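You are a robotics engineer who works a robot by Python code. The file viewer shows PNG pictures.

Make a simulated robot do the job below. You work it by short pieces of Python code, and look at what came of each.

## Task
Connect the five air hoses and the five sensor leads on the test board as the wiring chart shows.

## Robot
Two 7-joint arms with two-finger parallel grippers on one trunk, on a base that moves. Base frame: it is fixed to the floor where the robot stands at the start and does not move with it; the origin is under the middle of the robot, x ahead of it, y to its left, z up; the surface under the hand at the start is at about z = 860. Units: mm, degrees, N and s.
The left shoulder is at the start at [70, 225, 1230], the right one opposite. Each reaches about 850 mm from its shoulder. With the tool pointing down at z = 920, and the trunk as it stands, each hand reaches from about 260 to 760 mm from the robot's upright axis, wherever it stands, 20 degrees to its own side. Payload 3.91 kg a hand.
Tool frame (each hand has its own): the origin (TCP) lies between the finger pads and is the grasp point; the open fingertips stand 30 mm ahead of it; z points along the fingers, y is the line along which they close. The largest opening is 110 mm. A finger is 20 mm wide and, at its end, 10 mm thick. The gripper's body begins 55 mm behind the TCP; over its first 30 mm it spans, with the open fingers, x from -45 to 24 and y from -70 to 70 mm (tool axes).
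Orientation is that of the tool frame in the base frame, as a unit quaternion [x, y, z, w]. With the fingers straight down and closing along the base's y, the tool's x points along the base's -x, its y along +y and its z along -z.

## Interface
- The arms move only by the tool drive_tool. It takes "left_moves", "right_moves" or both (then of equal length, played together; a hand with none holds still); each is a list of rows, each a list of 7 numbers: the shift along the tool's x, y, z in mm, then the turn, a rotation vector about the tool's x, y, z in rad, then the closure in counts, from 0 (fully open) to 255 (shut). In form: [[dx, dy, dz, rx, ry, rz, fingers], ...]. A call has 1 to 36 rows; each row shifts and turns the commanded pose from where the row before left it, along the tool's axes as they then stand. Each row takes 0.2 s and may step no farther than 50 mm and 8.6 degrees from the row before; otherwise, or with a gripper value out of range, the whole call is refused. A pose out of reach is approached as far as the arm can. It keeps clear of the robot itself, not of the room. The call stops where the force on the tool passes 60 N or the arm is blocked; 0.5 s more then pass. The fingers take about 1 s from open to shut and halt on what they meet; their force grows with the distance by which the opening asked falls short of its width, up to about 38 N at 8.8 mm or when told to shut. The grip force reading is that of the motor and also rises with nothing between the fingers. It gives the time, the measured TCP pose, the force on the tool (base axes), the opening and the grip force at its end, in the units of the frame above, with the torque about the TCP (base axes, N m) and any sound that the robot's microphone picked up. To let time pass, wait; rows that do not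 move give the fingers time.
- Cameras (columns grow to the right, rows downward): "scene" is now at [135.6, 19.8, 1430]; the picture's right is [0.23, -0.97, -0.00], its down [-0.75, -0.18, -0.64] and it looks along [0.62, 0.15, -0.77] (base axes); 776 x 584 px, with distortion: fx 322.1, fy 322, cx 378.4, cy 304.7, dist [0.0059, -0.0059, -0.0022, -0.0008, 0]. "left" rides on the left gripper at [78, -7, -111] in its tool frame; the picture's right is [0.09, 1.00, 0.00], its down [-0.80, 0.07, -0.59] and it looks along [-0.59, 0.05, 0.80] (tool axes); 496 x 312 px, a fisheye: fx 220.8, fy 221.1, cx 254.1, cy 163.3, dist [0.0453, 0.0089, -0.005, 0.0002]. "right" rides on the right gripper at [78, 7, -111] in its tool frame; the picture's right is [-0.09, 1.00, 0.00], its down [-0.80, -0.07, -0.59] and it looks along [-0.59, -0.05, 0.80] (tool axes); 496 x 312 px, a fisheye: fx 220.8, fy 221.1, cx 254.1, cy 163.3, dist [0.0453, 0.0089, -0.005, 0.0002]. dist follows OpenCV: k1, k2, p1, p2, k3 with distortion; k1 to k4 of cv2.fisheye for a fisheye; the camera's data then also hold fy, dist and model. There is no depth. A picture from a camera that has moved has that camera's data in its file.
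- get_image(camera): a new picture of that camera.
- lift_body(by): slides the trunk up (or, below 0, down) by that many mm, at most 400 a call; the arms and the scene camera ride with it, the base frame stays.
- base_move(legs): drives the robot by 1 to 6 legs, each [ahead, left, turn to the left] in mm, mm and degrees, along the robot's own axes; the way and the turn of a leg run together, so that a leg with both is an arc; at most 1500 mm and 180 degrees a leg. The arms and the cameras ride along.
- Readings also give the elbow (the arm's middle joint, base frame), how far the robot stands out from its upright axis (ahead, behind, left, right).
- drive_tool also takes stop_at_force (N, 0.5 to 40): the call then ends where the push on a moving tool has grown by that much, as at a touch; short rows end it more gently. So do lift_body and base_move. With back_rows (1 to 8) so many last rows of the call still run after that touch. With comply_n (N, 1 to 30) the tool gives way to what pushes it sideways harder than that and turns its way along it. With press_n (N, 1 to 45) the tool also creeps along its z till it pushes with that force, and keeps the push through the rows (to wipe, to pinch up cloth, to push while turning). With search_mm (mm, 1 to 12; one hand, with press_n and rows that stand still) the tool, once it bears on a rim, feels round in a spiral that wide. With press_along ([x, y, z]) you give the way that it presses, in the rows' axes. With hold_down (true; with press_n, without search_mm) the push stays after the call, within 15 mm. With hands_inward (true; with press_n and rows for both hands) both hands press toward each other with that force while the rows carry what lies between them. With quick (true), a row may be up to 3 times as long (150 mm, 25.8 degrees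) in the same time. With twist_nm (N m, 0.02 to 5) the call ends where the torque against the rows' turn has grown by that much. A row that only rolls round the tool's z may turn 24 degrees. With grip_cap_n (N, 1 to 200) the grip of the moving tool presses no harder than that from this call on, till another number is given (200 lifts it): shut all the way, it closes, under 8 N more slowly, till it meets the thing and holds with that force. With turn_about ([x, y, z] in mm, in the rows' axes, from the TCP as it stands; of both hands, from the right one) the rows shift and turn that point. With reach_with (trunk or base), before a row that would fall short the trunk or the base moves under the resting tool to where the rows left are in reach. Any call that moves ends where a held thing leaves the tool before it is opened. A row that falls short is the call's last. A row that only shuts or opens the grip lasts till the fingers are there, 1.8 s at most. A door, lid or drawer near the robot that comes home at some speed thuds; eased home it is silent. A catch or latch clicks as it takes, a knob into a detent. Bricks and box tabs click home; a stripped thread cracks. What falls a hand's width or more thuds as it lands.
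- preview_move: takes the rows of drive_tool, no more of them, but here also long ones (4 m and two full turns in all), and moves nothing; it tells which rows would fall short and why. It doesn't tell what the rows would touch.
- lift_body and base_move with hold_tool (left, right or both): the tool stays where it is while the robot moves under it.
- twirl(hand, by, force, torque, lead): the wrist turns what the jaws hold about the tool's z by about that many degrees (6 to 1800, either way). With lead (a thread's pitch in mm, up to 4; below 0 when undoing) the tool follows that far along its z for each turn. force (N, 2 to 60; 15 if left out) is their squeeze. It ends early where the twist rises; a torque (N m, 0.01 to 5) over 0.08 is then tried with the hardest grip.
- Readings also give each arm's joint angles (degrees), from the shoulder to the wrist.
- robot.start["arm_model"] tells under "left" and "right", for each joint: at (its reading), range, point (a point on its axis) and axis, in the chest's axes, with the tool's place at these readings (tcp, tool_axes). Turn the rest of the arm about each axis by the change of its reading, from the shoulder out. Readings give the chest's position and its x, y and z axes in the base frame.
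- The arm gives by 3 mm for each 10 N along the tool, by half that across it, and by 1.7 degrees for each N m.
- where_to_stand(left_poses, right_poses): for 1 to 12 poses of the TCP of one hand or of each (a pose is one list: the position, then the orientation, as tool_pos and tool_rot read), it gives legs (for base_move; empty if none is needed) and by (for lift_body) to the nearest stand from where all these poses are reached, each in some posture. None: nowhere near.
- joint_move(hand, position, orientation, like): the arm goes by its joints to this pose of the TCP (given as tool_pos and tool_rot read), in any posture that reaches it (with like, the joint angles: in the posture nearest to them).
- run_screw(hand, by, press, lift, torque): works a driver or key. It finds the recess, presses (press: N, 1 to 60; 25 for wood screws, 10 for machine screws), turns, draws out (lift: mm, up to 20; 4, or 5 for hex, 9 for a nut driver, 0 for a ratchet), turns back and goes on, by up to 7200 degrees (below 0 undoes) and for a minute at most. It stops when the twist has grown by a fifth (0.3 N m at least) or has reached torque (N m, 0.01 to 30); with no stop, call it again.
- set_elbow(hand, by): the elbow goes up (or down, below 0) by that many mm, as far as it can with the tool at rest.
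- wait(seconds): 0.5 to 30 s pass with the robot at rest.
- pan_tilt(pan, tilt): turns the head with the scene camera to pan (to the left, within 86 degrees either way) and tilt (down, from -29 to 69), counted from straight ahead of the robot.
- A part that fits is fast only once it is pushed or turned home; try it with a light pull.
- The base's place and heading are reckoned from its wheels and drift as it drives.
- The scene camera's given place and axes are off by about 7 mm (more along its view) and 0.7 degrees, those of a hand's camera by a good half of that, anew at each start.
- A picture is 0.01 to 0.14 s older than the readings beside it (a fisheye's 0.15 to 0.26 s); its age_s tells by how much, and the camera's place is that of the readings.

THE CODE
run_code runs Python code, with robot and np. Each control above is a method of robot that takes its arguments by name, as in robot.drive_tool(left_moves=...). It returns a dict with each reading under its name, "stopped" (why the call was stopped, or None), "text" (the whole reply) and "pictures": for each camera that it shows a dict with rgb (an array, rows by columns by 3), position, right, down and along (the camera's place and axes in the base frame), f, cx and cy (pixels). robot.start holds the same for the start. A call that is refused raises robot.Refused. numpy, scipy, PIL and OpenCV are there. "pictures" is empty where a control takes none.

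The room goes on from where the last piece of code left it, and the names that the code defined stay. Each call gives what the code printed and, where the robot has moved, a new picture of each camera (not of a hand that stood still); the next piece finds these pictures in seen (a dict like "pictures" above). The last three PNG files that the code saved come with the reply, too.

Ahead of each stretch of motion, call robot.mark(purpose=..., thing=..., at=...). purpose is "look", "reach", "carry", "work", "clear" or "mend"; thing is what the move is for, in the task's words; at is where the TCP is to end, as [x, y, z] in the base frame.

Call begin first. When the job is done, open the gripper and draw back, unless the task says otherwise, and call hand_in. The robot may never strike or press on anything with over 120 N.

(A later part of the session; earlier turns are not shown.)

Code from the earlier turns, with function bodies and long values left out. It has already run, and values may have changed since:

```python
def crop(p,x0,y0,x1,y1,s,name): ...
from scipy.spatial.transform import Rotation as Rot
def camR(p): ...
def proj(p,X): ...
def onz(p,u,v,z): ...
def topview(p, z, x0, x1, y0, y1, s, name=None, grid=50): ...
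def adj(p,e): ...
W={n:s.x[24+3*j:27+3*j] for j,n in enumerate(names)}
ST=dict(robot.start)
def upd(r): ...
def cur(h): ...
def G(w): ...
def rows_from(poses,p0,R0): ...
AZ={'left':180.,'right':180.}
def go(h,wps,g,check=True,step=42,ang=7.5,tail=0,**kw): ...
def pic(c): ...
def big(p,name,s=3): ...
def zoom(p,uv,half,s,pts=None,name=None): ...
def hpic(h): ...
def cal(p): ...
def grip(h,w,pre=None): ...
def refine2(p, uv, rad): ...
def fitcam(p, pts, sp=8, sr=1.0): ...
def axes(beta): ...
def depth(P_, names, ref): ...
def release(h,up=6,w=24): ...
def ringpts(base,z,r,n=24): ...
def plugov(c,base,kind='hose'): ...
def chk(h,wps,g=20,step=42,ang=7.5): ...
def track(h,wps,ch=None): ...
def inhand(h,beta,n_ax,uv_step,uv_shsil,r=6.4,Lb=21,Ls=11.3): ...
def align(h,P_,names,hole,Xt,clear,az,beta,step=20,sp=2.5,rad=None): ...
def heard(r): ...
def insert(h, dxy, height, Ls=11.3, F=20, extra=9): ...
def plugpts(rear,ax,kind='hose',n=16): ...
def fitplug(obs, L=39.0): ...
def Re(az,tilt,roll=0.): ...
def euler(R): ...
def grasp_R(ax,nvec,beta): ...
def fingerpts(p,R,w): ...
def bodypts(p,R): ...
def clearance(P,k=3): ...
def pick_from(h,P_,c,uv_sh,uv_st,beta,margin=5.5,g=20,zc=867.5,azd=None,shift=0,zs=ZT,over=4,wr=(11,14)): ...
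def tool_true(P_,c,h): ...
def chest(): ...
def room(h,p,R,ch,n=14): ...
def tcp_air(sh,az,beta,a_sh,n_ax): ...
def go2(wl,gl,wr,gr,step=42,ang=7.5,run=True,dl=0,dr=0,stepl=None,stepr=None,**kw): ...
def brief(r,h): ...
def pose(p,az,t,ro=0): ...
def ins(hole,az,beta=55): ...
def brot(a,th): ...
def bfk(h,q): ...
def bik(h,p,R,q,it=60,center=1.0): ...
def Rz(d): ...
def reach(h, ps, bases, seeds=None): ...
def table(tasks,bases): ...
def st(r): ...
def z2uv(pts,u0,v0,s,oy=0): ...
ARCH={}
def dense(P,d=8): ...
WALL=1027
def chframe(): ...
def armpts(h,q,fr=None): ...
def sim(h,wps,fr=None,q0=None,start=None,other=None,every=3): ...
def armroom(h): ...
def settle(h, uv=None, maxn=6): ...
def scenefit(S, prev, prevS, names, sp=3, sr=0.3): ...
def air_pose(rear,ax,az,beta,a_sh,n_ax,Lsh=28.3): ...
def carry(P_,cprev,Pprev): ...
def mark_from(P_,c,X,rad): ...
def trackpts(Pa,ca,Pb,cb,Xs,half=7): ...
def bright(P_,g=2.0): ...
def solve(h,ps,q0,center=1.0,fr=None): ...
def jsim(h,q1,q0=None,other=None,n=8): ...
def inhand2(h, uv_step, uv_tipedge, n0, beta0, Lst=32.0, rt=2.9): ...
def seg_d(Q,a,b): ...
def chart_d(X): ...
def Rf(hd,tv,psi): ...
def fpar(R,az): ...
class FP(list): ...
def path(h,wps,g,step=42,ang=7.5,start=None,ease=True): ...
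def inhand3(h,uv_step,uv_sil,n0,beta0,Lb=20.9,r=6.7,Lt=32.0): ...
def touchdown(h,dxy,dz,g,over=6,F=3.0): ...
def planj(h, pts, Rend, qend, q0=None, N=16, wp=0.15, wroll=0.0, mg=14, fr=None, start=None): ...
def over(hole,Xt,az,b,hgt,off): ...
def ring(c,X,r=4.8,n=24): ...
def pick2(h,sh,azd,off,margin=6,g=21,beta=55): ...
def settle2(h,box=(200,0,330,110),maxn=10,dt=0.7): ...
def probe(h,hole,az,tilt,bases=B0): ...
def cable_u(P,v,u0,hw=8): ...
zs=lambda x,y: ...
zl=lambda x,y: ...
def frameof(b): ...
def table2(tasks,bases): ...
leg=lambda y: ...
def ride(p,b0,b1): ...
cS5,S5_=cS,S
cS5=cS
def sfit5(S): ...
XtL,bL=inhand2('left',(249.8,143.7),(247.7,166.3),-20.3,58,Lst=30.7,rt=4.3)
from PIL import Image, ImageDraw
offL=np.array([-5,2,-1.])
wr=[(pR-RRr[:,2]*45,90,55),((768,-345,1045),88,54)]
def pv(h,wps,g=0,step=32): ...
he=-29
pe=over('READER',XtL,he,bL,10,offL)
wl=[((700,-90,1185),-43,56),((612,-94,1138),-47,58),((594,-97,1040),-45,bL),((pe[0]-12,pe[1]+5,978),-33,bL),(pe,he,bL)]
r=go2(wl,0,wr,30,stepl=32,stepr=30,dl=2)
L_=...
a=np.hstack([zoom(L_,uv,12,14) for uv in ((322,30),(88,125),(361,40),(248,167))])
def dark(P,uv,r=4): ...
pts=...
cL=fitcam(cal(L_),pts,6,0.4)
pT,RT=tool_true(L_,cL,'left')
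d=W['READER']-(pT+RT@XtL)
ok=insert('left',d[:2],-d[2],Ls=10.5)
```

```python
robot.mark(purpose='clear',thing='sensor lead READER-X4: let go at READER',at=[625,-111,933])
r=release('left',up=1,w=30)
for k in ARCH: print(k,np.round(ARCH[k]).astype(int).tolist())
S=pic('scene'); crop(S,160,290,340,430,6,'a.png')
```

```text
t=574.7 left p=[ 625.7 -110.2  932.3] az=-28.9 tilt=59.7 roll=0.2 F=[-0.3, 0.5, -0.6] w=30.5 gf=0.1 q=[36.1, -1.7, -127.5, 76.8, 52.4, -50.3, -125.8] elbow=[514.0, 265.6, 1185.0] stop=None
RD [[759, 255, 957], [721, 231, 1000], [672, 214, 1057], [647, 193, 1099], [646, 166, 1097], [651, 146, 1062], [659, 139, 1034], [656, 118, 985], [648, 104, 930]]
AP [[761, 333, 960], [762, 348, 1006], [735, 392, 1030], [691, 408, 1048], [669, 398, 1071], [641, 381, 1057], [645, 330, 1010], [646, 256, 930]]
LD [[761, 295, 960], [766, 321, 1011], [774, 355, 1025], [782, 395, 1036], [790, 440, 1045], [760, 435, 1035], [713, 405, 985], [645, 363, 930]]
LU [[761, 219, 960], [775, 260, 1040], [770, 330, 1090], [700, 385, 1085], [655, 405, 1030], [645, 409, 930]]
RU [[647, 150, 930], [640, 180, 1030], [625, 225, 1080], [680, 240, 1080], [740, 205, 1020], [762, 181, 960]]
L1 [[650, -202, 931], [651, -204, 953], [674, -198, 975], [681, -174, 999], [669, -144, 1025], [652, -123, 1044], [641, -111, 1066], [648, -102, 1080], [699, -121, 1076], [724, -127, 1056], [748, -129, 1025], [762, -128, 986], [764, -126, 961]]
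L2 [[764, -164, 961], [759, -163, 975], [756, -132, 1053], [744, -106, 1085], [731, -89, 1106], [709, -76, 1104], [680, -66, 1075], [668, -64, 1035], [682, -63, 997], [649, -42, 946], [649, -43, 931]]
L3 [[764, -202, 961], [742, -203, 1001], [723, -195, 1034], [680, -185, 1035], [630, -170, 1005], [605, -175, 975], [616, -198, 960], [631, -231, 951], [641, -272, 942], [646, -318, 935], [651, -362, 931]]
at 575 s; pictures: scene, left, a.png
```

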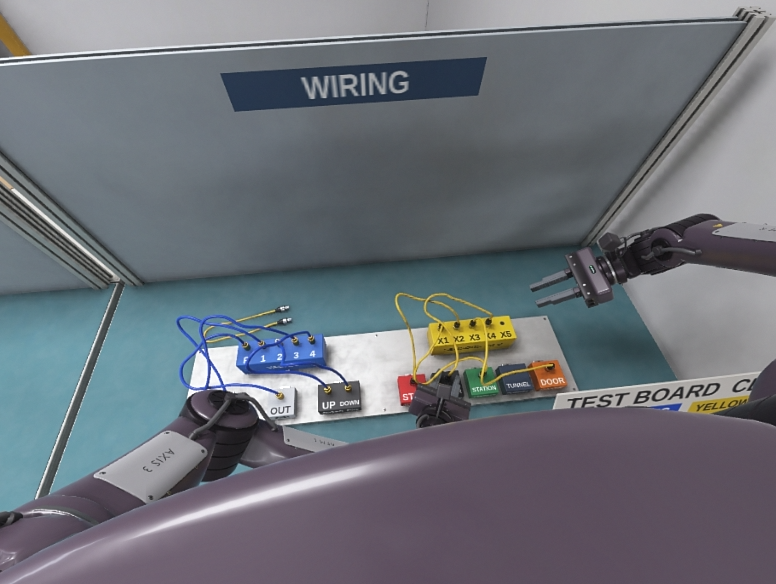

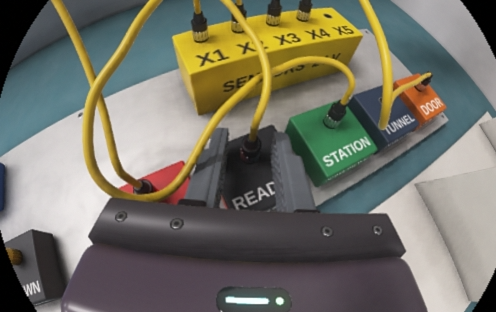

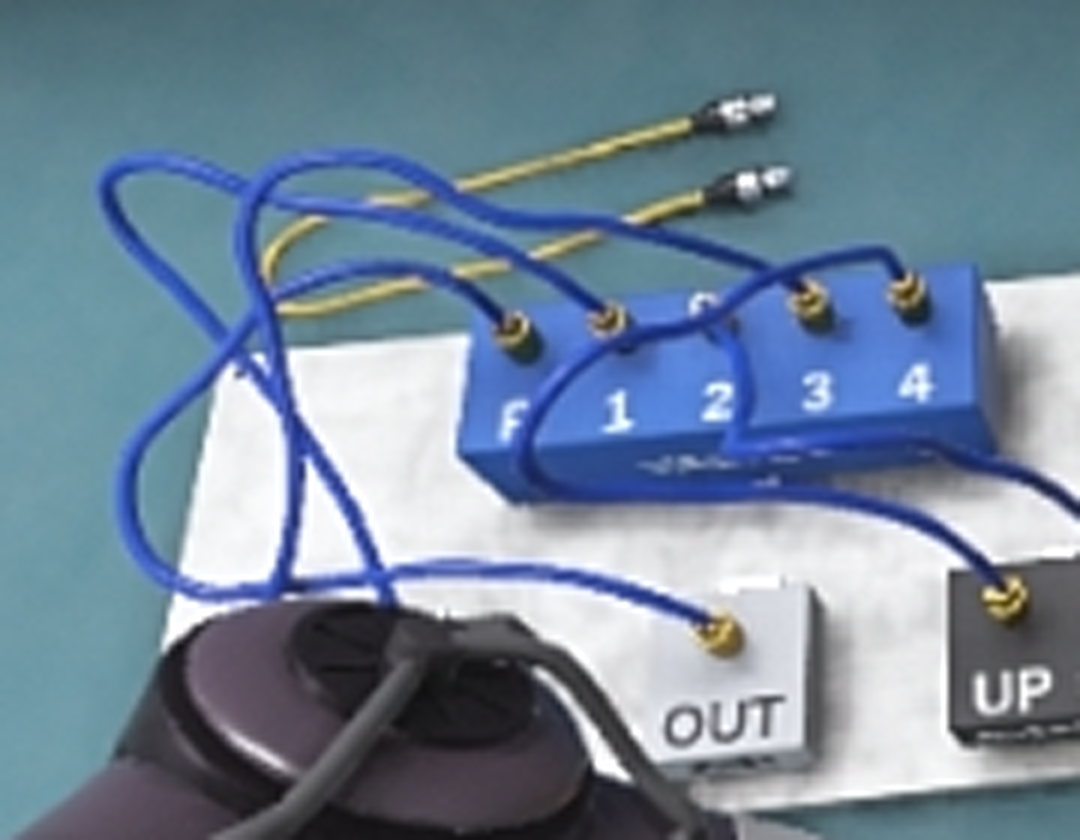

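```python
cS=sfit5(S) if False else None
e=np.r_[cS5['position']-S5_['position'],np.degrees(Rot.from_matrix(camR(cS5).T@camR(S5_)).as_rotvec())]; cS=adj(S,e)
for X_ in (W['X5'],W['sBR'],W['sBM'],W['sBL']): print(np.round(proj(cS,X_),1),np.round(refine2(S,proj(cS,X_),3),1))
topview(cS,863.5,780,960,230,520,4,'a.png',grid=20)
pL,RL=cur('left')
wl=[(pL-RL[:,2]*42+[0,0,4],-33,60),((585,-55,1030),-48,58),((625,60,1150),-62,45),((760,290,1215),-75,22),((872,396,1150),-79,8),((880,400,960),-79,6)]
Q=sim('left',wl,every=1)
print(pv('left',wl,17,42))
```

```text
[501.8 322.7] [501.6 322.8]
[544.4 319. ] [544.3 317.9]
[376.1 334.9] [376.2 334.7]
[200.  351.2] [200.  352.1]
0 [ 607. -102.  943.] [  34.    2. -127.   82.   58.  -49. -134.] err 0.0 elb [ 512.  279. 1177.] chart 108 wall 386 hoses 57 other nan
1 [590. -84. 973.] [  37.    9. -127.   95.   58.  -46. -141.] err 0.0 elb [ 518.  318. 1186.] chart 120 wall 404 hoses 57 other nan
2 [ 586.  -68. 1006.] [  42.   17. -125.  107.   49.  -44. -142.] err 0.0 elb [ 530.  361. 1207.] chart 129 wall 410 hoses 60 other nan
3 [ 585.  -47. 1041.] [  47.   26. -122.  118.   37.  -44. -140.] err 0.0 elb [ 536.  405. 1237.] chart 148 wall 412 hoses 53 other nan
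4 [ 591.  -23. 1074.] [  52.   35. -117.  127.   21.  -44. -133.] err 0.0 elb [ 533.  446. 1269.] chart 173 wall 403 hoses 60 other nan
5 [ 600.    3. 1104.] [  58.   43. -109.  133.    0.  -43. -120.] err 0.0 elb [ 525.  479. 1303.] chart 200 wall 388 hoses 70 other nan
6 [ 613.   31. 1131.] [  64.   49. -101.  137.  -21.  -37. -106.] err 0.0 elb [ 518.  501. 1336.] chart 230 wall 372 hoses 56 other nan
7 [ 627.   64. 1152.] [ 70.  54. -95. 139. -35. -28. -97.] err 0.0 elb [ 507.  518. 1365.] chart 266 wall 353 hoses 62 other nan
8 [ 642.   99. 1168.] [ 75.  59. -91. 138. -43. -17. -95.] err 0.0 elb [ 491.  532. 1387.] chart 303 wall 334 hoses 80 other nan
9 [ 660.  133. 1181.] [ 79.  63. -88. 136. -50.  -7. -96.] err 0.0 elb [ 477.  541. 1403.] chart 342 wall 314 hoses 71 other nan
10 [ 679.  168. 1193.] [ 82.  65. -86. 132. -56.   1. -99.] err 0.0 elb [ 468.  546. 1415.] chart 381 wall 292 hoses 70 other nan
11 [ 699.  203. 1202.] [  86.   66.  -86.  126.  -61.    7. -104.] err 0.0 elb [ 466.  548. 1425.] chart 422 wall 270 hoses 84 other nan
12 [ 721.  237. 1210.] [  90.   65.  -88.  120.  -66.   12. -111.] err 0.0 elb [ 470.  546. 1435.] chart 461 wall 246 hoses 103 other nan
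13 [ 745.  270. 1214.] [  95.   63.  -92.  112.  -70.   16. -117.] err 0.0 elb [ 479.  541. 1447.] chart 499 wall 221 hoses 110 other nan
14 [ 771.  302. 1214.] [ 101.   59.  -98.  103.  -73.   18. -124.] err 0.0 elb [ 494.  533. 1463.] chart 513 wall 194 hoses 95 other nan
15 [ 799.  331. 1206.] [ 105.   54. -106.   94.  -73.   20. -131.] err 0.0 elb [ 514.  519. 1477.] chart 513 wall 164 hoses 85 other nan
16 [ 827.  358. 1194.] [ 107.   48. -113.   83.  -72.   23. -137.] err 0.0 elb [ 537.  500. 1488.] chart 513 wall 135 hoses 89 other nan
17 [ 855.  382. 1175.] [ 106.   41. -118.   72.  -70.   25. -142.] err 0.0 elb [ 563.  477. 1490.] chart 513 wall 106 hoses 101 other nan
18 [ 873.  396. 1143.] [ 103.   36. -122.   64.  -67.   26. -145.] err 0.0 elb [ 583.  457. 1477.] chart 513 wall 88 hoses 104 other nan
19 [ 876.  398. 1102.] [  98.   34. -123.   60.  -64.   25. -145.] err 0.0 elb [ 593.  449. 1456.] chart 513 wall 84 hoses 85 other nan
20 [ 878.  399. 1061.] [  92.   32. -123.   56.  -60.   24. -146.] err 0.0 elb [ 601.  439. 1432.] chart 513 wall 82 hoses 66 other nan
21 [ 879.  400. 1020.] [  87.   29. -123.   50.  -57.   24. -147.] err 0.0 elb [ 608.  426. 1406.] chart 514 wall 81 hoses 29 other nan
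22 [880. 400. 979.] [  81.   25. -124.   42.  -53.   26. -148.] err 0.0 elb [ 614.  408. 1377.] chart 514 wall 81 hoses 21 other nan
23 [880. 400. 960.] [  78.   22. -125.   38.  -51.   27. -148.] err 0.0 elb [ 616.  397. 1362.] chart 514 wall 81 hoses 18 other nan
(24, 'every row is in reach')
at 575 s; pictures: scene, a.png
```

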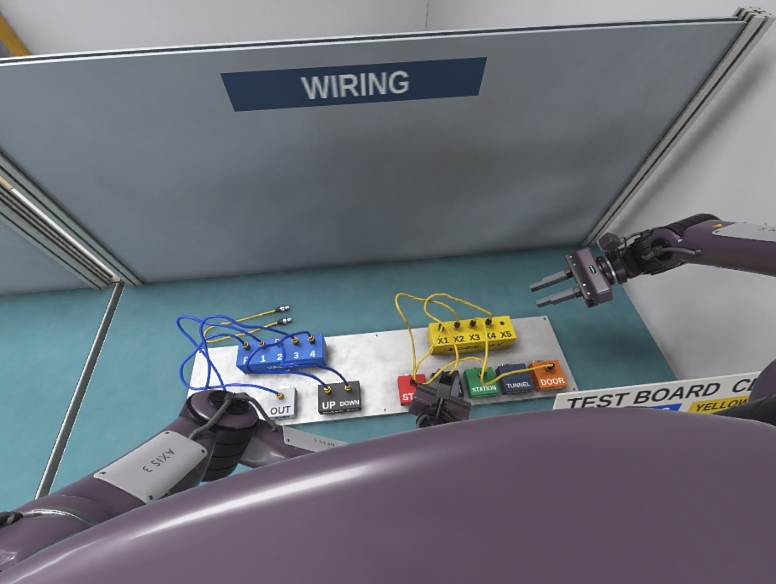

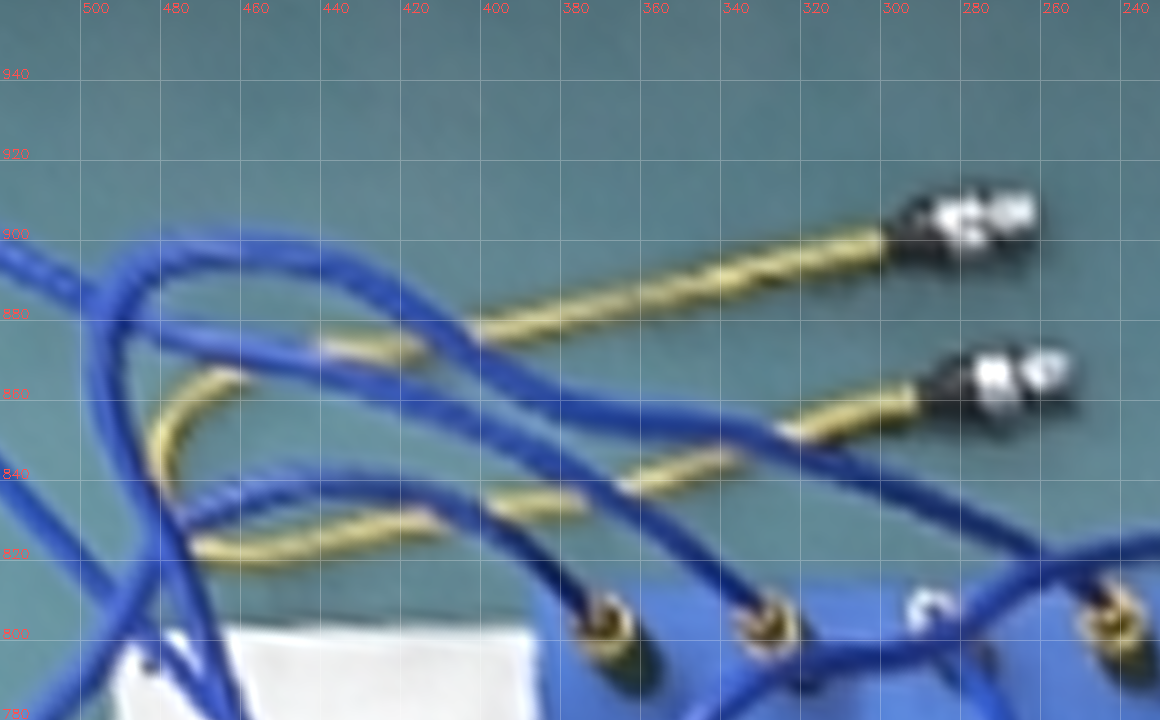

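```python
wl=[(pL-RL[:,2]*42+[0,0,4],-33,60),((585,-55,1030),-48,58,0,30),((625,60,1150),-62,45,0,30),((760,290,1205),-75,22,0,17),((875,395,1140),-79,8,0,17),((874,400,935),-79,6,0,17)]
wl[0]=wl[0]+(0,30)
for ro in (0,):
    print(pv('left',wl+[((874,400,882),-79,6)],17,42))
Q=sim('left',wl+[((874,400,888),-79,6)],every=2)
```

```text
(26, 'every row is in reach')
1 [590. -85. 972.] [  36.    9. -126.   95.   58.  -46. -141.] err 0.0 elb [ 517.  316. 1185.] chart 119 wall 404 hoses 57 other nan
3 [ 585.  -49. 1039.] [  47.   25. -122.  117.   38.  -43. -140.] err 0.0 elb [ 536.  402. 1234.] chart 147 wall 412 hoses 54 other nan
5 [ 5.990e+02 -1.000e+00  1.101e+03] [  57.   42. -110.  133.    3.  -43. -122.] err 0.0 elb [ 526.  475. 1299.] chart 197 wall 390 hoses 73 other nan
7 [ 624.   58. 1149.] [ 69.  53. -96. 139. -33. -29. -98.] err 0.0 elb [ 509.  516. 1360.] chart 260 wall 356 hoses 59 other nan
9 [ 657.  128. 1175.] [ 77.  62. -89. 136. -48.  -9. -96.] err 0.0 elb [ 479.  540. 1399.] chart 335 wall 317 hoses 69 other nan
11 [ 695.  196. 1193.] [  84.   66.  -86.  127.  -59.    5. -104.] err 0.0 elb [ 465.  548. 1420.] chart 414 wall 274 hoses 75 other nan
13 [ 739.  263. 1204.] [  93.   63.  -91.  114.  -69.   14. -116.] err 0.0 elb [ 477.  543. 1440.] chart 489 wall 227 hoses 105 other nan
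15 [ 792.  323. 1199.] [ 102.   55. -103.   96.  -73.   19. -130.] err 0.0 elb [ 510.  523. 1468.] chart 513 wall 171 hoses 77 other nan
17 [ 850.  373. 1173.] [ 105.   43. -116.   75.  -70.   24. -141.] err 0.0 elb [ 558.  483. 1484.] chart 513 wall 112 hoses 93 other nan
19 [ 875.  397. 1108.] [  98.   35. -122.   61.  -64.   25. -145.] err 0.0 elb [ 590.  452. 1459.] chart 513 wall 86 hoses 86 other nan
21 [ 874.  399. 1027.] [  88.   31. -122.   53.  -57.   23. -146.] err 0.0 elb [ 603.  435. 1412.] chart 513 wall 86 hoses 33 other nan
23 [874. 400. 947.] [  76.   23. -124.   37.  -50.   27. -148.] err 0.0 elb [ 613.  397. 1355.] chart 514 wall 87 hoses 12 other nan
25 [874. 400. 888.] [  66.   11. -139.   17.  -37.   41. -139.] err 0.0 elb [ 611.  344. 1297.] chart 494 wall 87 hoses 33 other nan
at 575 s; pictures: scene
```

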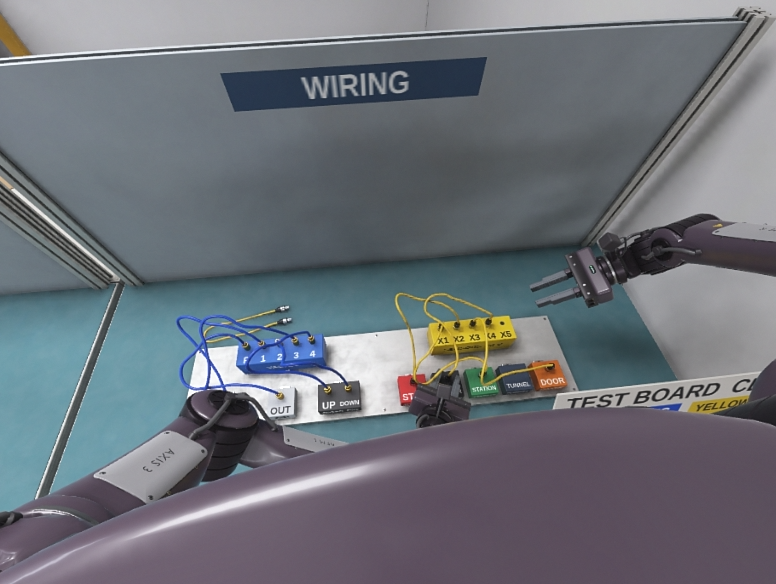

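```python
wl=[(pL-RL[:,2]*42+[0,0,4],-33,60,0,30),((585,-55,1030),-48,58,0,30),((625,60,1155),-62,45,0,30),((765,290,1205),-75,22,0,17),((886,395,1135),-79,8,0,17),((886,400,975),-79,6,0,17),((875,401,920),-79,6,0,17)]
robot.mark(purpose='reach',thing='sensor lead TUNNEL-X5 (cable behind the valves)',at=[875,401,920])
r=go('left',wl,17,step=42)
robot.wait(seconds=0.5)
L_=hpic('left'); big(L_,'a.png',3); print(ST['chest position'])
```

```text
t=580.8 left p=[877.2 399.3 918.6] az=-79.4 tilt=6.3 roll=-0.3 F=[0.6, -0.9, 0.3] w=17.5 gf=0.0 q=[71.1, 16.2, -128.1, 25.7, -46.8, 32.4, -147.8] elbow=[610.5, 370.0, 1329.6] stop=None
[307.4, 41.9, 1434.5]
at 581 s; pictures: scene, left, a.png
```

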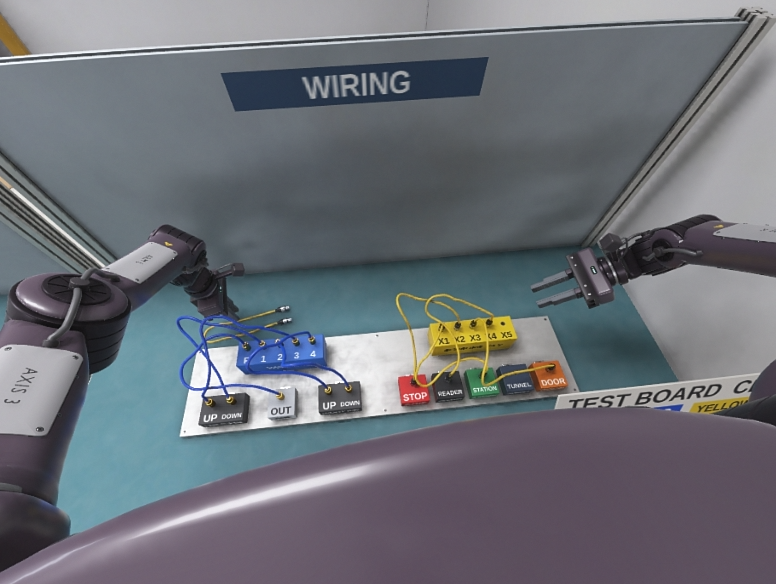

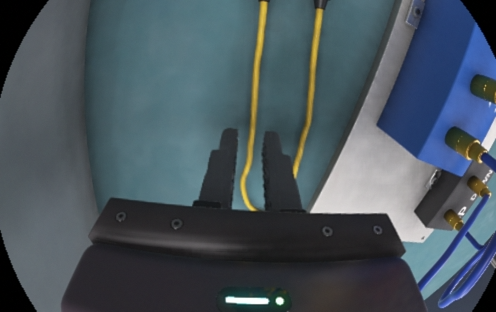

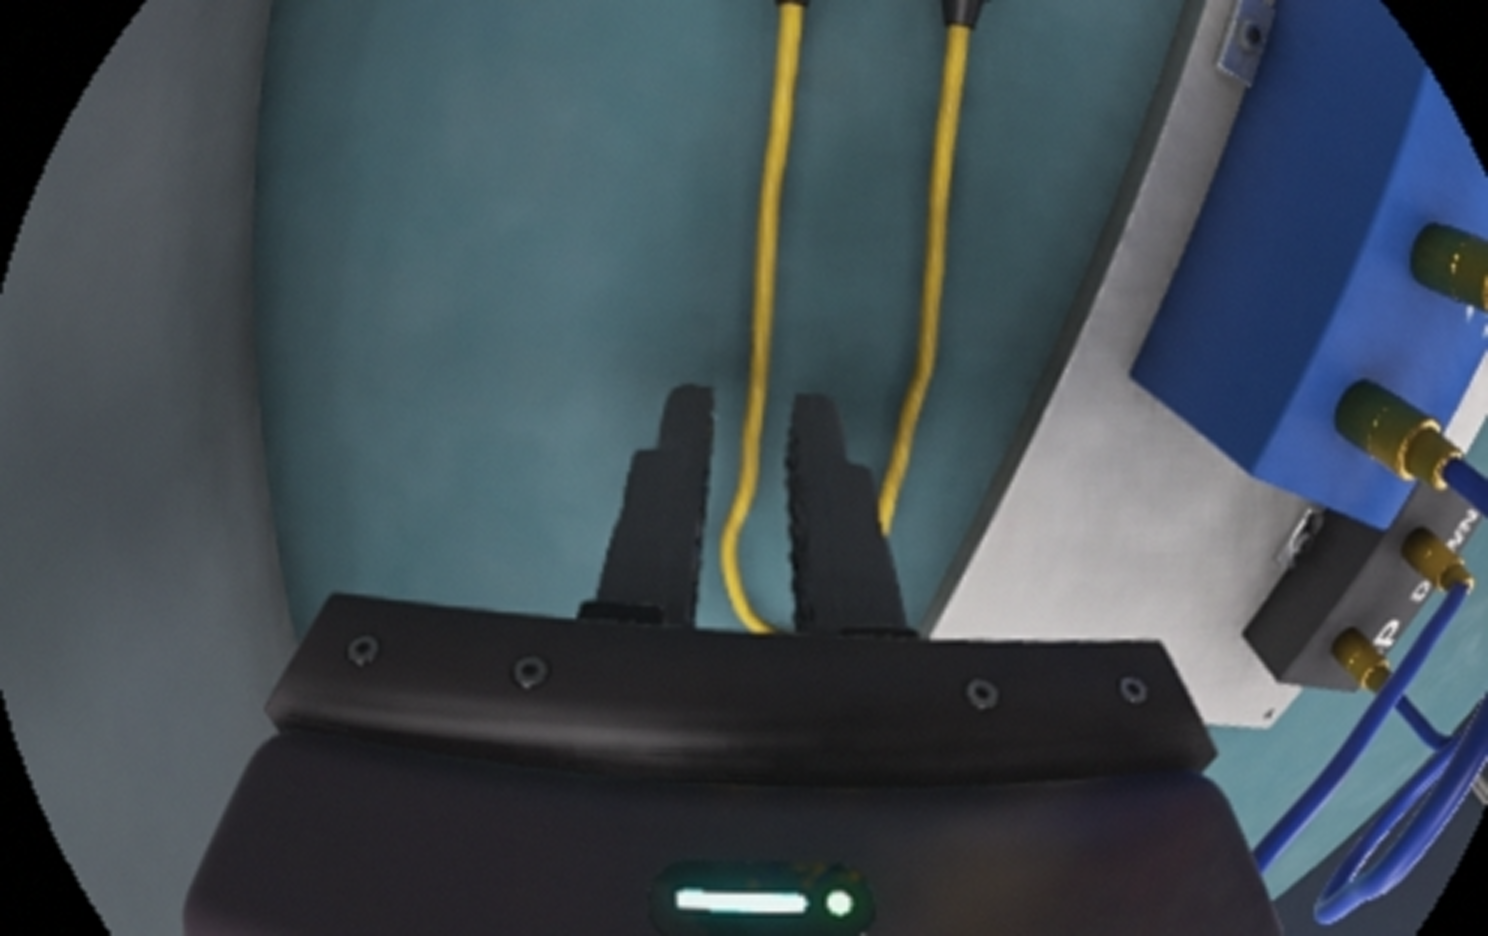

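```python
cL=cal(L_); pT,RT=tool_true(L_,cL,'left'); print(pT.round(1))
C=[]
for v,u0 in ((5,263),(30,260),(60,257),(80,255),(100,254),(115,253),(130,252),(150,250)):
    u,wd=cable_u(L_,v,u0,6); X=onz(cL,(u,v),863.2); C.append(X); print(v,round(u,1),wd,X.round(1),(RT.T@(X-pT)).round(1))
print('tips',(pT+30*RT[:,2]).round(1)); print(onz(cL,(263.5,1),866).round(1))
```

```text
[877.1 398.5 917.6]
Traceback (most recent call last):
  File "code271", line 4, in <module>
    u,wd=cable_u(L_,v,u0,6); X=onz(cL,(u,v),863.2); C.append(X); print(v,round(u,1),wd,X.round(1),(RT.T@(X-pT)).round(1))
                               ~~~^^^^^^^^^^^^^^^^
TypeError: onz() missing 1 required positional argument: 'z'
at 581 s; pictures: none, as the robot has not moved
```

```python
C=[]
for v,u0 in ((5,263),(30,260),(60,257),(80,255),(100,254),(115,253),(130,252),(150,250)):
    u,wd=cable_u(L_,v,u0,6); X=onz(cL,u,v,863.2); C.append(X); print(v,round(u,1),wd,X.round(1),(RT.T@(X-pT)).round(1))
print('tips',(pT+30*RT[:,2]).round(1)); print(onz(cL,263.5,1,866).round(1))
```

```text
5 263.4 6 [893.3 300.6 863.2] [92.6  1.8 65. ]
30 260.9 7 [890.  318.9 863.2] [74.1  1.7 63. ]
60 256.9 6 [886.6 341.1 863.2] [51.7  1.  60.5]
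80 255.2 6 [883.6 356.2 863.2] [36.5  1.1 58.8]
100 254.1 5 [880.2 371.6 863.2] [20.8  1.7 57.1]
115 253.1 5 [877.6 383.8 863.2] [ 8.5  2.  55.7]
130 252.1 5 [874.9 396.5 863.2] [-4.5  2.3 54.3]
150 249.8 5 [871.9 414.9 863.2] [-23.    1.9  52.2]
tips [877.6 395.2 887.8]
[894.1 298.3 866. ]
at 581 s; pictures: none, as the robot has not moved
```

```python
robot.mark(purpose='reach',thing='sensor lead TUNNEL-X5 (cable)',at=[874,402,893])
r=touchdown('left',(-2.7,2.5),25.7,17)
print(ST['chest position'])
```

```text
t=584.0 left p=[874.1 401.3 891.1] az=-79.4 tilt=6.3 roll=-0.3 F=[0.7, -1.0, -0.5] w=17.5 gf=0.0 q=[65.4, 10.7, -139.1, 15.2, -37.2, 42.2, -139.5] elbow=[606.5, 347.7, 1296.3] stop=stopped in row 10 (left hand): the force on the tool changed by as much as was asked; the commanded pose now lies on the row's line, as far along as the tool got
   > stopped in row 10 (left hand): the force on the tool changed by as much as was asked; the commanded pose now lies on the row's line, as far along as the tool got
went down 27.5 of 25.7 touch
[307.7, 41.7, 1434.9]
at 584 s; pictures: scene, left
```

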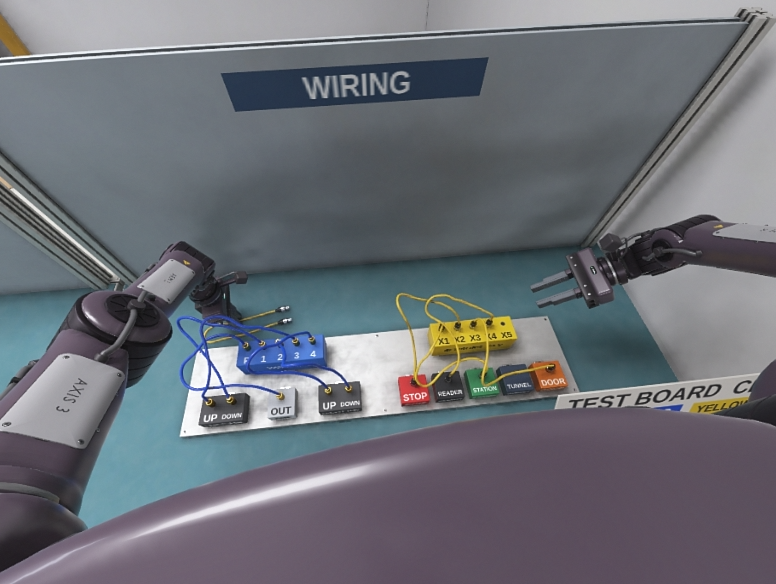

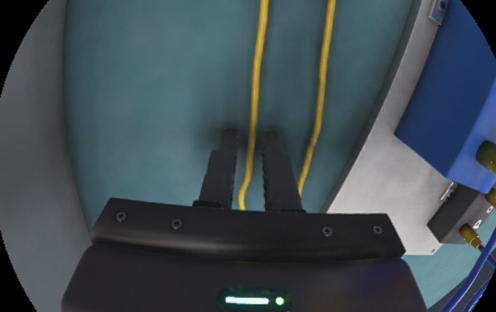

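```python
r=grip('left',0)
L_=hpic('left'); zoom(L_,(250,130),(50,50),8,name='a.png')
print(ST['robot x, y, heading'],ST['chest position'],ST['stands out'],ST['trunk travel left (down, up)'])
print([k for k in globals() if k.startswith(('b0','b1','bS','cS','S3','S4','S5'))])
```

```text
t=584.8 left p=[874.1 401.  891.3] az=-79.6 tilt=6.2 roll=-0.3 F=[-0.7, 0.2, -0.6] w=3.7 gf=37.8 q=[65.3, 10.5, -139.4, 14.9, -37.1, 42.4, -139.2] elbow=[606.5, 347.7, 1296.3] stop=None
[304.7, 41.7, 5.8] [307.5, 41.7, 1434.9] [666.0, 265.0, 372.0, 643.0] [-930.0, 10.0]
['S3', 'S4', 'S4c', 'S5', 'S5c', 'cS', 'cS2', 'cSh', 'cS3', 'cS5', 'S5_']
at 585 s; pictures: scene, left, a.png
```

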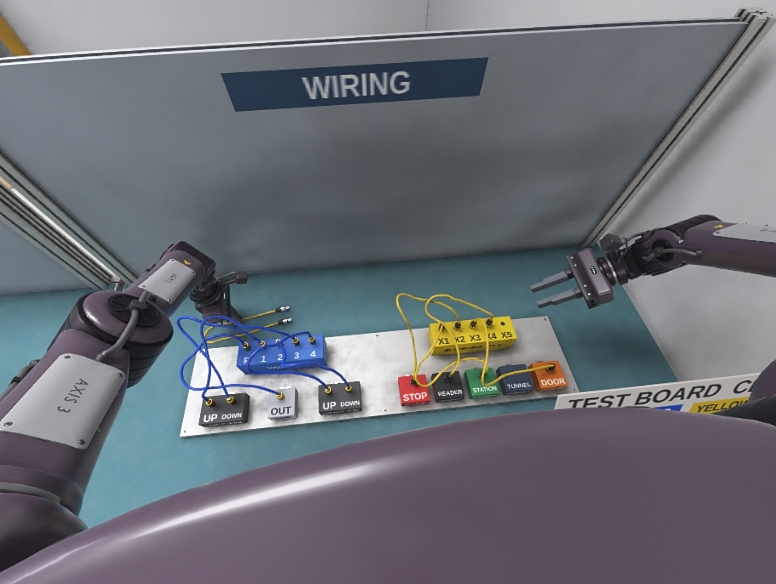

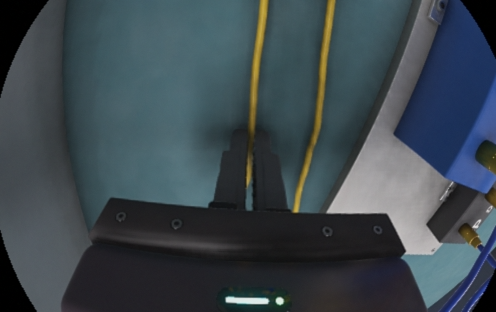

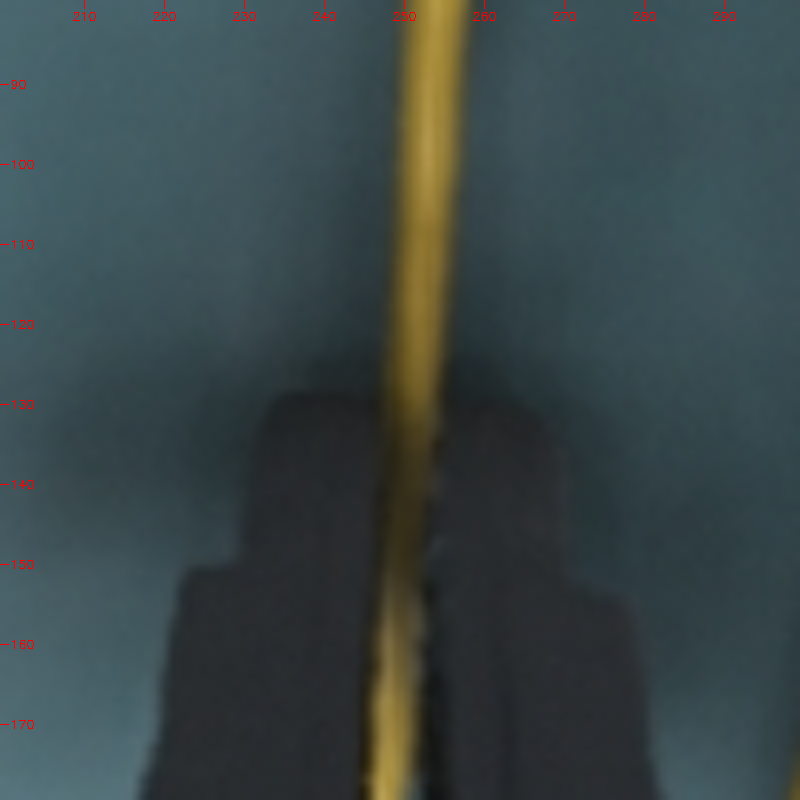

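```python
XtN=np.array([-25.5,0,39.5]); bN=58
ov=lambda hole,az,b=bN,hg=-10:(over(hole,XtN,az,b,hg,0),az,b)
tasks=[('right','X5',ov('X5',90)),('right','T90',ov('TUNNEL',90)),('right','T100',ov('TUNNEL',100)),('right','T110',ov('TUNNEL',110)),('right','T118',ov('TUNNEL',118)),('left','top',((815,-230,1400),0,12,-38)),('left','low',((758,-215,1213),-25,15,-30))]
bases=[(304.7,41.7,5.8,1436),(304.7,41.7,-10,1436),(300,-20,5.8,1436),(290,-60,10,1436),(260,-100,10,1436),(230,-124,10,1438),(280,-124,10,1438)]
o=table2(tasks,bases)
for k in (1,2,3,4): print(tasks[k][1],[ (np.round(o[k][4][i]).astype(int).tolist(),np.round(o[k][3][i]).astype(int).tolist()) for i in (0,5)])
```

```text
R:X5          R:T90         R:T100         R:T110         R:T118          L:top          L:low
(304.7, 41.7, 5.8, 1436)     23/ 89/ 99     19/ 17/ 26     13/ 15/ 28     13/ 53/ 33     14/ 78/ 39      4/ 99/ 99      6/ 99/ 99
(304.7, 41.7, -10, 1436)     18/ 63/ 99     16/  0/ 26     11/ 11/ 28     16/ 40/ 33     14/ -0/ 39     27/ 99/ 99     29/ 99/ 99
(300, -20, 5.8, 1436)      28/ 88/ 99     18/ 16/ 26     13/ 43/ 28     13/ 30/ 33     13/ 61/ 39     16/ 99/ 99     18/ 99/ 99
(290, -60, 10, 1436)       30/ 93/ 99     21/ 21/ 26     14/ 46/ 28     13/ 18/ 33     13/ 52/ 39     17/ 99/ 99     19/ 99/ 99
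(260, -100, 10, 1436)      33/ 85/ 99     24/ 15/ 26     19/ 38/ 28     15/ 66/ 33     12/ 40/ 39     20/ 99/ 99     23/ 99/ 99
(230, -124, 10, 1438)      34/ 76/ 99     28/  8/ 26     23/ 31/ 28     19/ 58/ 33     12/ 79/ 39     20/ 99/ 99     23/ 99/ 99
(280, -124, 10, 1438)      32/ 67/ 99     24/ 22/ 26     18/ 45/ 28     14/ 74/ 33     12/ 35/ 39     27/ 99/ 99     29/ 99/ 99
T90 [([54, 74, -123, 74, 1, 60, -153], [506, -447, 1366]), ([52, 65, -112, 83, -1, 42, -144], [495, -573, 1343])]
T100 [([30, 62, -71, 54, -71, 54, 150], [511, -420, 1302]), ([60, 60, -120, 78, -6, 49, -149], [522, -555, 1345])]
T110 [([48, 56, -100, 49, -71, 64, 144], [560, -397, 1310]), ([66, 53, -128, 72, -8, 56, -153], [551, -530, 1348])]
T118 [([56, 50, -118, 44, -70, 71, 139], [592, -372, 1312]), ([70, 48, -135, 68, -8, 62, -155], [572, -506, 1351])]
at 585 s; pictures: none, as the robot has not moved
```

```python
b0=(304.7,41.7,5.8); b1=(232,-122,10.0)
pTop=ride((815,-230,1400),b1,b0); pRw=ride((795,-345,1140),b1,b0); print(pTop.round(),pRw.round())
wl=[((882,392,960),-79,6),((892,330,1130),-76,8),((892,240,1260),-55,10,-12),((888,70,1365),-25,12,-28),(pTop,-4.2,12,-38)]
wr=[((800,-315,1100),87,55),(pRw,86,58)]
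QL=sim('left',wl,every=2); QR=sim('right',wr,every=1)
go2(wl,0,wr,40,stepl=34,stepr=16,dr=8,run=False)
# the ride
for s_ in np.linspace(0,1,6):
    b=np.array(b0)+s_*(np.array(b1)-np.array(b0)); fr=frameof(np.r_[b,1436])
    out=[]
    for h,q in(('left',QL[-1]),('right',QR[-1])):
        Ap=armpts(h,q,fr); AR=np.vstack([dense(a) for a in ARCH.values()])
        out+= [round((chart_d(Ap[:,:3])-Ap[:,3]).min()),round((WALL-Ap[:,0]-Ap[:,3]).min()),round((np.linalg.norm(Ap[:,None,:3]-AR[None],axis=2)-Ap[:,None,3]).min())]
    print(np.round(b),out)
```

```text
[ 878. -109. 1400.] [ 850. -222. 1140.]
1 [882. 393. 955.] [  77.   21. -123.   37.  -52.   26. -148.] err 0.0 elb [ 618.  395. 1357.] chart 516 wall 79 hoses 22 other nan
3 [ 888.  371. 1036.] [  87.   27. -119.   52.  -60.   22. -144.] err 0.0 elb [ 613.  423. 1410.] chart 516 wall 73 hoses 53 other nan
5 [ 892.  338. 1113.] [  96.   29. -117.   61.  -66.   22. -138.] err 0.0 elb [ 609.  430. 1454.] chart 516 wall 69 hoses 93 other nan
7 [ 892.  299. 1186.] [ 105.   26. -118.   63.  -72.   29. -127.] err 0.0 elb [ 611.  415. 1495.] chart 516 wall 67 hoses 130 other nan
9 [ 892.  248. 1252.] [ 112.   18. -122.   59.  -74.   45. -112.] err 0.0 elb [ 617.  377. 1533.] chart 516 wall 54 hoses 190 other nan
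11 [ 891.  184. 1306.] [ 117.   13. -122.   58.  -71.   55.  -93.] err 0.0 elb [ 615.  351. 1558.] chart 516 wall 40 hoses 259 other nan
13 [ 889.  112. 1349.] [ 118.   11. -114.   59.  -67.   55.  -72.] err 0.0 elb [ 615.  339. 1566.] chart 487 wall 37 hoses 318 other nan
15 [ 887.   33. 1376.] [ 116.    8. -104.   60.  -63.   49.  -51.] err 0.0 elb [ 621.  323. 1561.] chart 451 wall 42 hoses 301 other nan
17 [ 882.  -48. 1394.] [114.   2. -97.  59. -58.  41. -35.] err 0.0 elb [ 628.  291. 1554.] chart 424 wall 53 hoses 296 other nan
19 [ 878. -109. 1400.] [114.  -5. -95.  56. -55.  35. -25.] err 0.0 elb [ 630.  257. 1550.] chart 411 wall 63 hoses 299 other nan
0 [ 777. -338. 1063.] [  91.   75. -133.   72.  -31.   65. -157.] err 0.0 elb [ 523. -450. 1419.] chart 129 wall 187 hoses 118 other nan
1 [ 794. -322. 1092.] [  94.   76. -128.   74.  -38.   63. -158.] err 0.0 elb [ 520. -451. 1424.] chart 145 wall 171 hoses 123 other nan
2 [ 812. -298. 1113.] [  93.   75. -123.   76.  -40.   61. -155.] err 0.0 elb [ 524. -450. 1426.] chart 159 wall 153 hoses 126 other nan
3 [ 828. -269. 1129.] [  92.   74. -118.   78.  -39.   59. -150.] err 0.0 elb [ 529. -447. 1425.] chart 167 wall 137 hoses 129 other nan
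4 [ 843. -237. 1138.] [  89.   72. -114.   80.  -37.   56. -145.] err 0.0 elb [ 538. -442. 1421.] chart 174 wall 122 hoses 129 other nan
5 [ 850. -222. 1140.] [  87.   71. -111.   81.  -35.   55. -143.] err 0.0 elb [ 543. -440. 1419.] chart 176 wall 116 hoses 125 other nan
25 every row is in reach
[305.  42.   6.] [415, 61, 304, 179, 114, 129]
[290.   9.   7.] [400, 75, 302, 159, 124, 137]
[276. -24.   7.] [386, 89, 302, 130, 134, 141]
[261. -57.   8.] [374, 102, 300, 101, 145, 145]
[247. -89.   9.] [357, 116, 299, 72, 155, 154]
[ 232. -122.   10.] [342, 130, 301, 43, 166, 167]
at 585 s; pictures: scene
```

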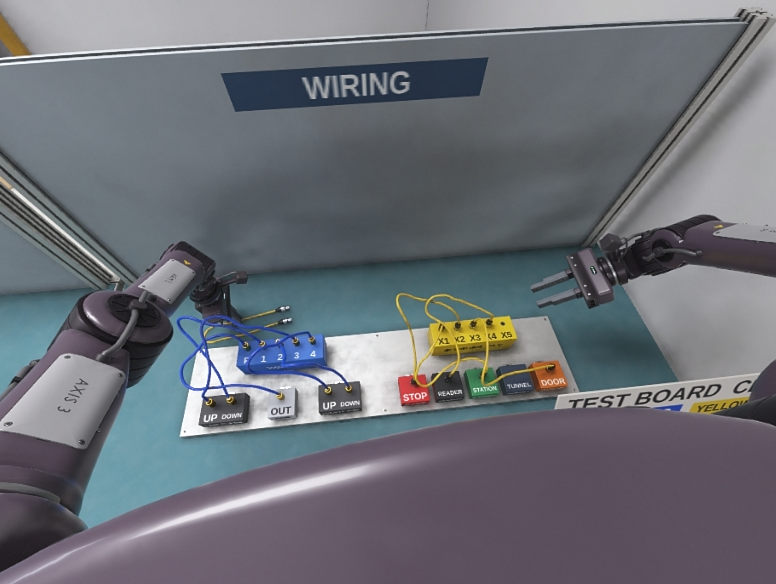

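```python
print(WALL)
def shape(ps,p0R0,n=5):
    P=[p0R0[0]]*(n-1)+[a[0] for a in ps]+[ps[-1][0]]*(n-1); Rr=[p0R0[1]]*(n-1)+[a[1] for a in ps]+[ps[-1][1]]*(n-1); g=[ps[0][2]]*(n//2)+[a[2] for a in ps]+[ps[-1][2]]*n
    return [(np.mean(P[i:i+n],0),Rot.from_matrix(np.array(Rr[i:i+n])).mean().as_matrix(),g[i]) for i in range(len(ps)+n-1)]
def go2s(wl,gl,wr,gr,stepl=42,stepr=42,dl=0,dr=0,nl=5,nr=2,run=True,ang=7.5,**kw):
    hold=lambda h,g: (cur(h)[0],cur(h)[1],G(g))
    pl=[hold('left',gl)]*dl+(shape(path('left',wl,gl,stepl,ang,ease=False),cur('left'),nl) if wl else [hold('left',gl)]); pr=[hold('right',gr)]*dr+(shape(path('right',wr,gr,stepr,ang,ease=False),cur('right'),nr) if wr else [hold('right',gr)]); n=max(len(pl),len(pr))
    pl+=[pl[-1]]*(n-len(pl)); pr+=[pr[-1]]*(n-len(pr))
    a,b=rows_from(pl,*cur('left')),rows_from(pr,*cur('right'))
    t=robot.preview_move(left_moves=a[:36],right_moves=b[:36])['text']; print(n,t)
    if 'every row is in reach' not in t or not run or n>36: return None
    r=upd(robot.drive_tool(left_moves=a,right_moves=b,**kw))
    if wl: AZ['left']=wl[-1][1]
    if wr: AZ['right']=wr[-1][1]
    brief(r,'left'); brief(r,'right'); return r
wl=[((882,392,960),-79,6),((888,330,1130),-76,8),((884,240,1260),-55,10,-12),((878,70,1365),-25,12,-28),(pTop,-4.2,12,-38)]
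robot.mark(purpose='carry',thing='sensor lead TUNNEL-X5: lift and bring toward X5',at=[float(v) for v in pTop])
r=go2s(wl,0,wr,40,stepl=34,stepr=16,dr=12)
S=pic('scene'); crop(S,330,60,650,420,3,'a.png')
```

```text
1027
28 every row is in reach
t=591.5 left p=[ 877.8 -111.5 1398.5] az=-3.9 tilt=12.1 roll=-37.8 F=[-0.4, 0.5, -0.8] w=3.7 gf=37.5 q=[110.0, -5.4, -87.4, 53.4, -62.2, 28.9, -30.6] elbow=[628.2, 256.4, 1540.2] stop=None
t=591.5 right p=[ 848.5 -221.8 1140.3] az=86.4 tilt=58.0 roll=-0.3 F=[0.1, 0.7, 0.6] w=40.3 gf=0.1 q=[94.6, 70.7, -122.1, 82.1, -27.6, 55.8, -138.0] elbow=[537.9, -439.3, 1433.3] stop=None
at 592 s; pictures: scene, right, left, a.png
```

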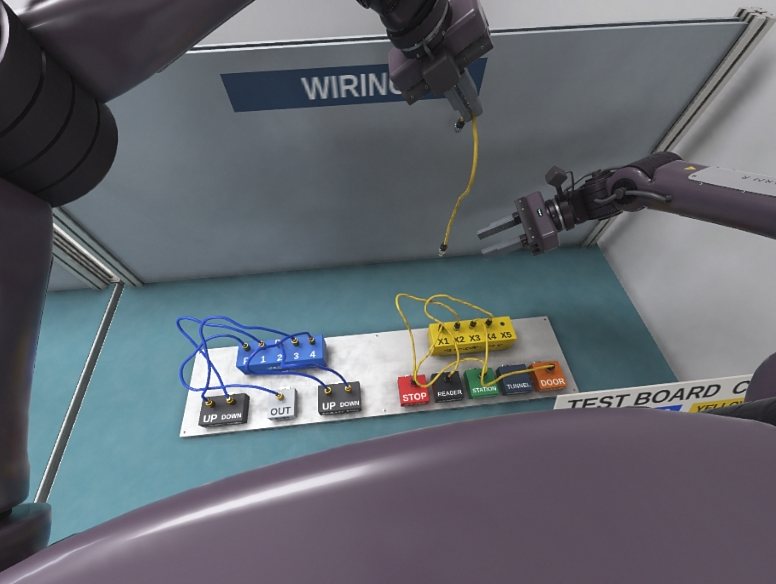

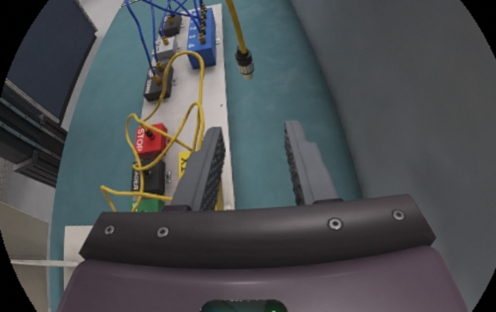

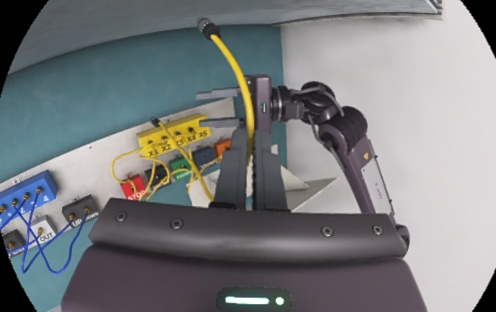

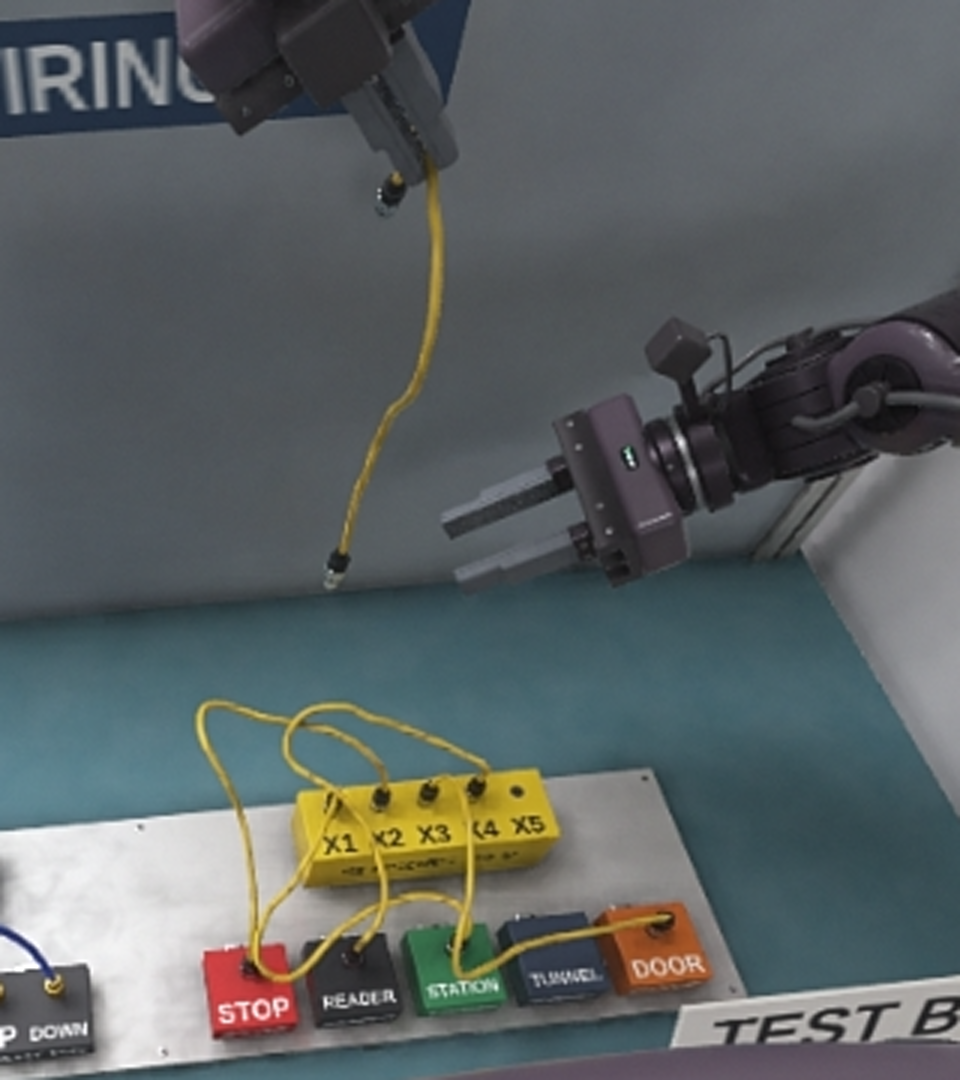

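```python
b0=tuple(ST['robot x, y, heading']); lg=Rz(-(b0[2]+b1[2])/2)@np.array([b1[0]-b0[0],b1[1]-b0[1],0]); print(lg, ride(ST['right_elbow'],b0,b1))
robot.mark(purpose='carry',thing='sensor lead TUNNEL-X5: bring over the sensor block',at=[815,-230,1400])
r=upd(robot.base_move(legs=[[float(lg[0]),float(lg[1]),float(b1[2]-b0[2])]])); print(r['stopped'],ST['robot x, y, heading'],ST['chest position'])
dh=ST['robot x, y, heading'][2]-b0[2]; AZ['left']+=dh; AZ['right']+=dh
brief(r,'left'); brief(r,'right')
upd(robot.wait(seconds=3))
R_=settle2('right',(190,0,320,110))
S=pic('scene'); big(R_,'a.png',3)
```

```text
[ -94.50971016 -152.15418064    0.        ] [ 499.80130891 -584.62911597 1433.3       ]
None [231.6, -122.4, 10.3] [234.8, -125.9, 1435.0]
t=593.8 left p=[ 815.6 -234.1 1399. ] az=0.5 tilt=12.2 roll=-37.6 F=[-0.5, -0.8, -1.2] w=3.7 gf=38.2 q=[110.0, -5.4, -87.4, 53.4, -62.2, 28.8, -30.5] elbow=[542.5, 115.5, 1537.2] stop=None
t=593.8 right p=[ 794.2 -347.3 1139.1] az=90.4 tilt=58.2 roll=-0.0 F=[0.2, 0.1, 0.5] w=40.3 gf=0.1 q=[94.4, 70.7, -122.0, 82.0, -27.4, 56.1, -137.8] elbow=[504.7, -584.6, 1433.0] stop=None
moving px 1718
moving px 1443
moving px 1486
moving px 1080
moving px 1531
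moving px 1334
moving px 590
moving px 818
moving px 819
moving px 541
at 605 s; pictures: scene, right, left, a.png
```

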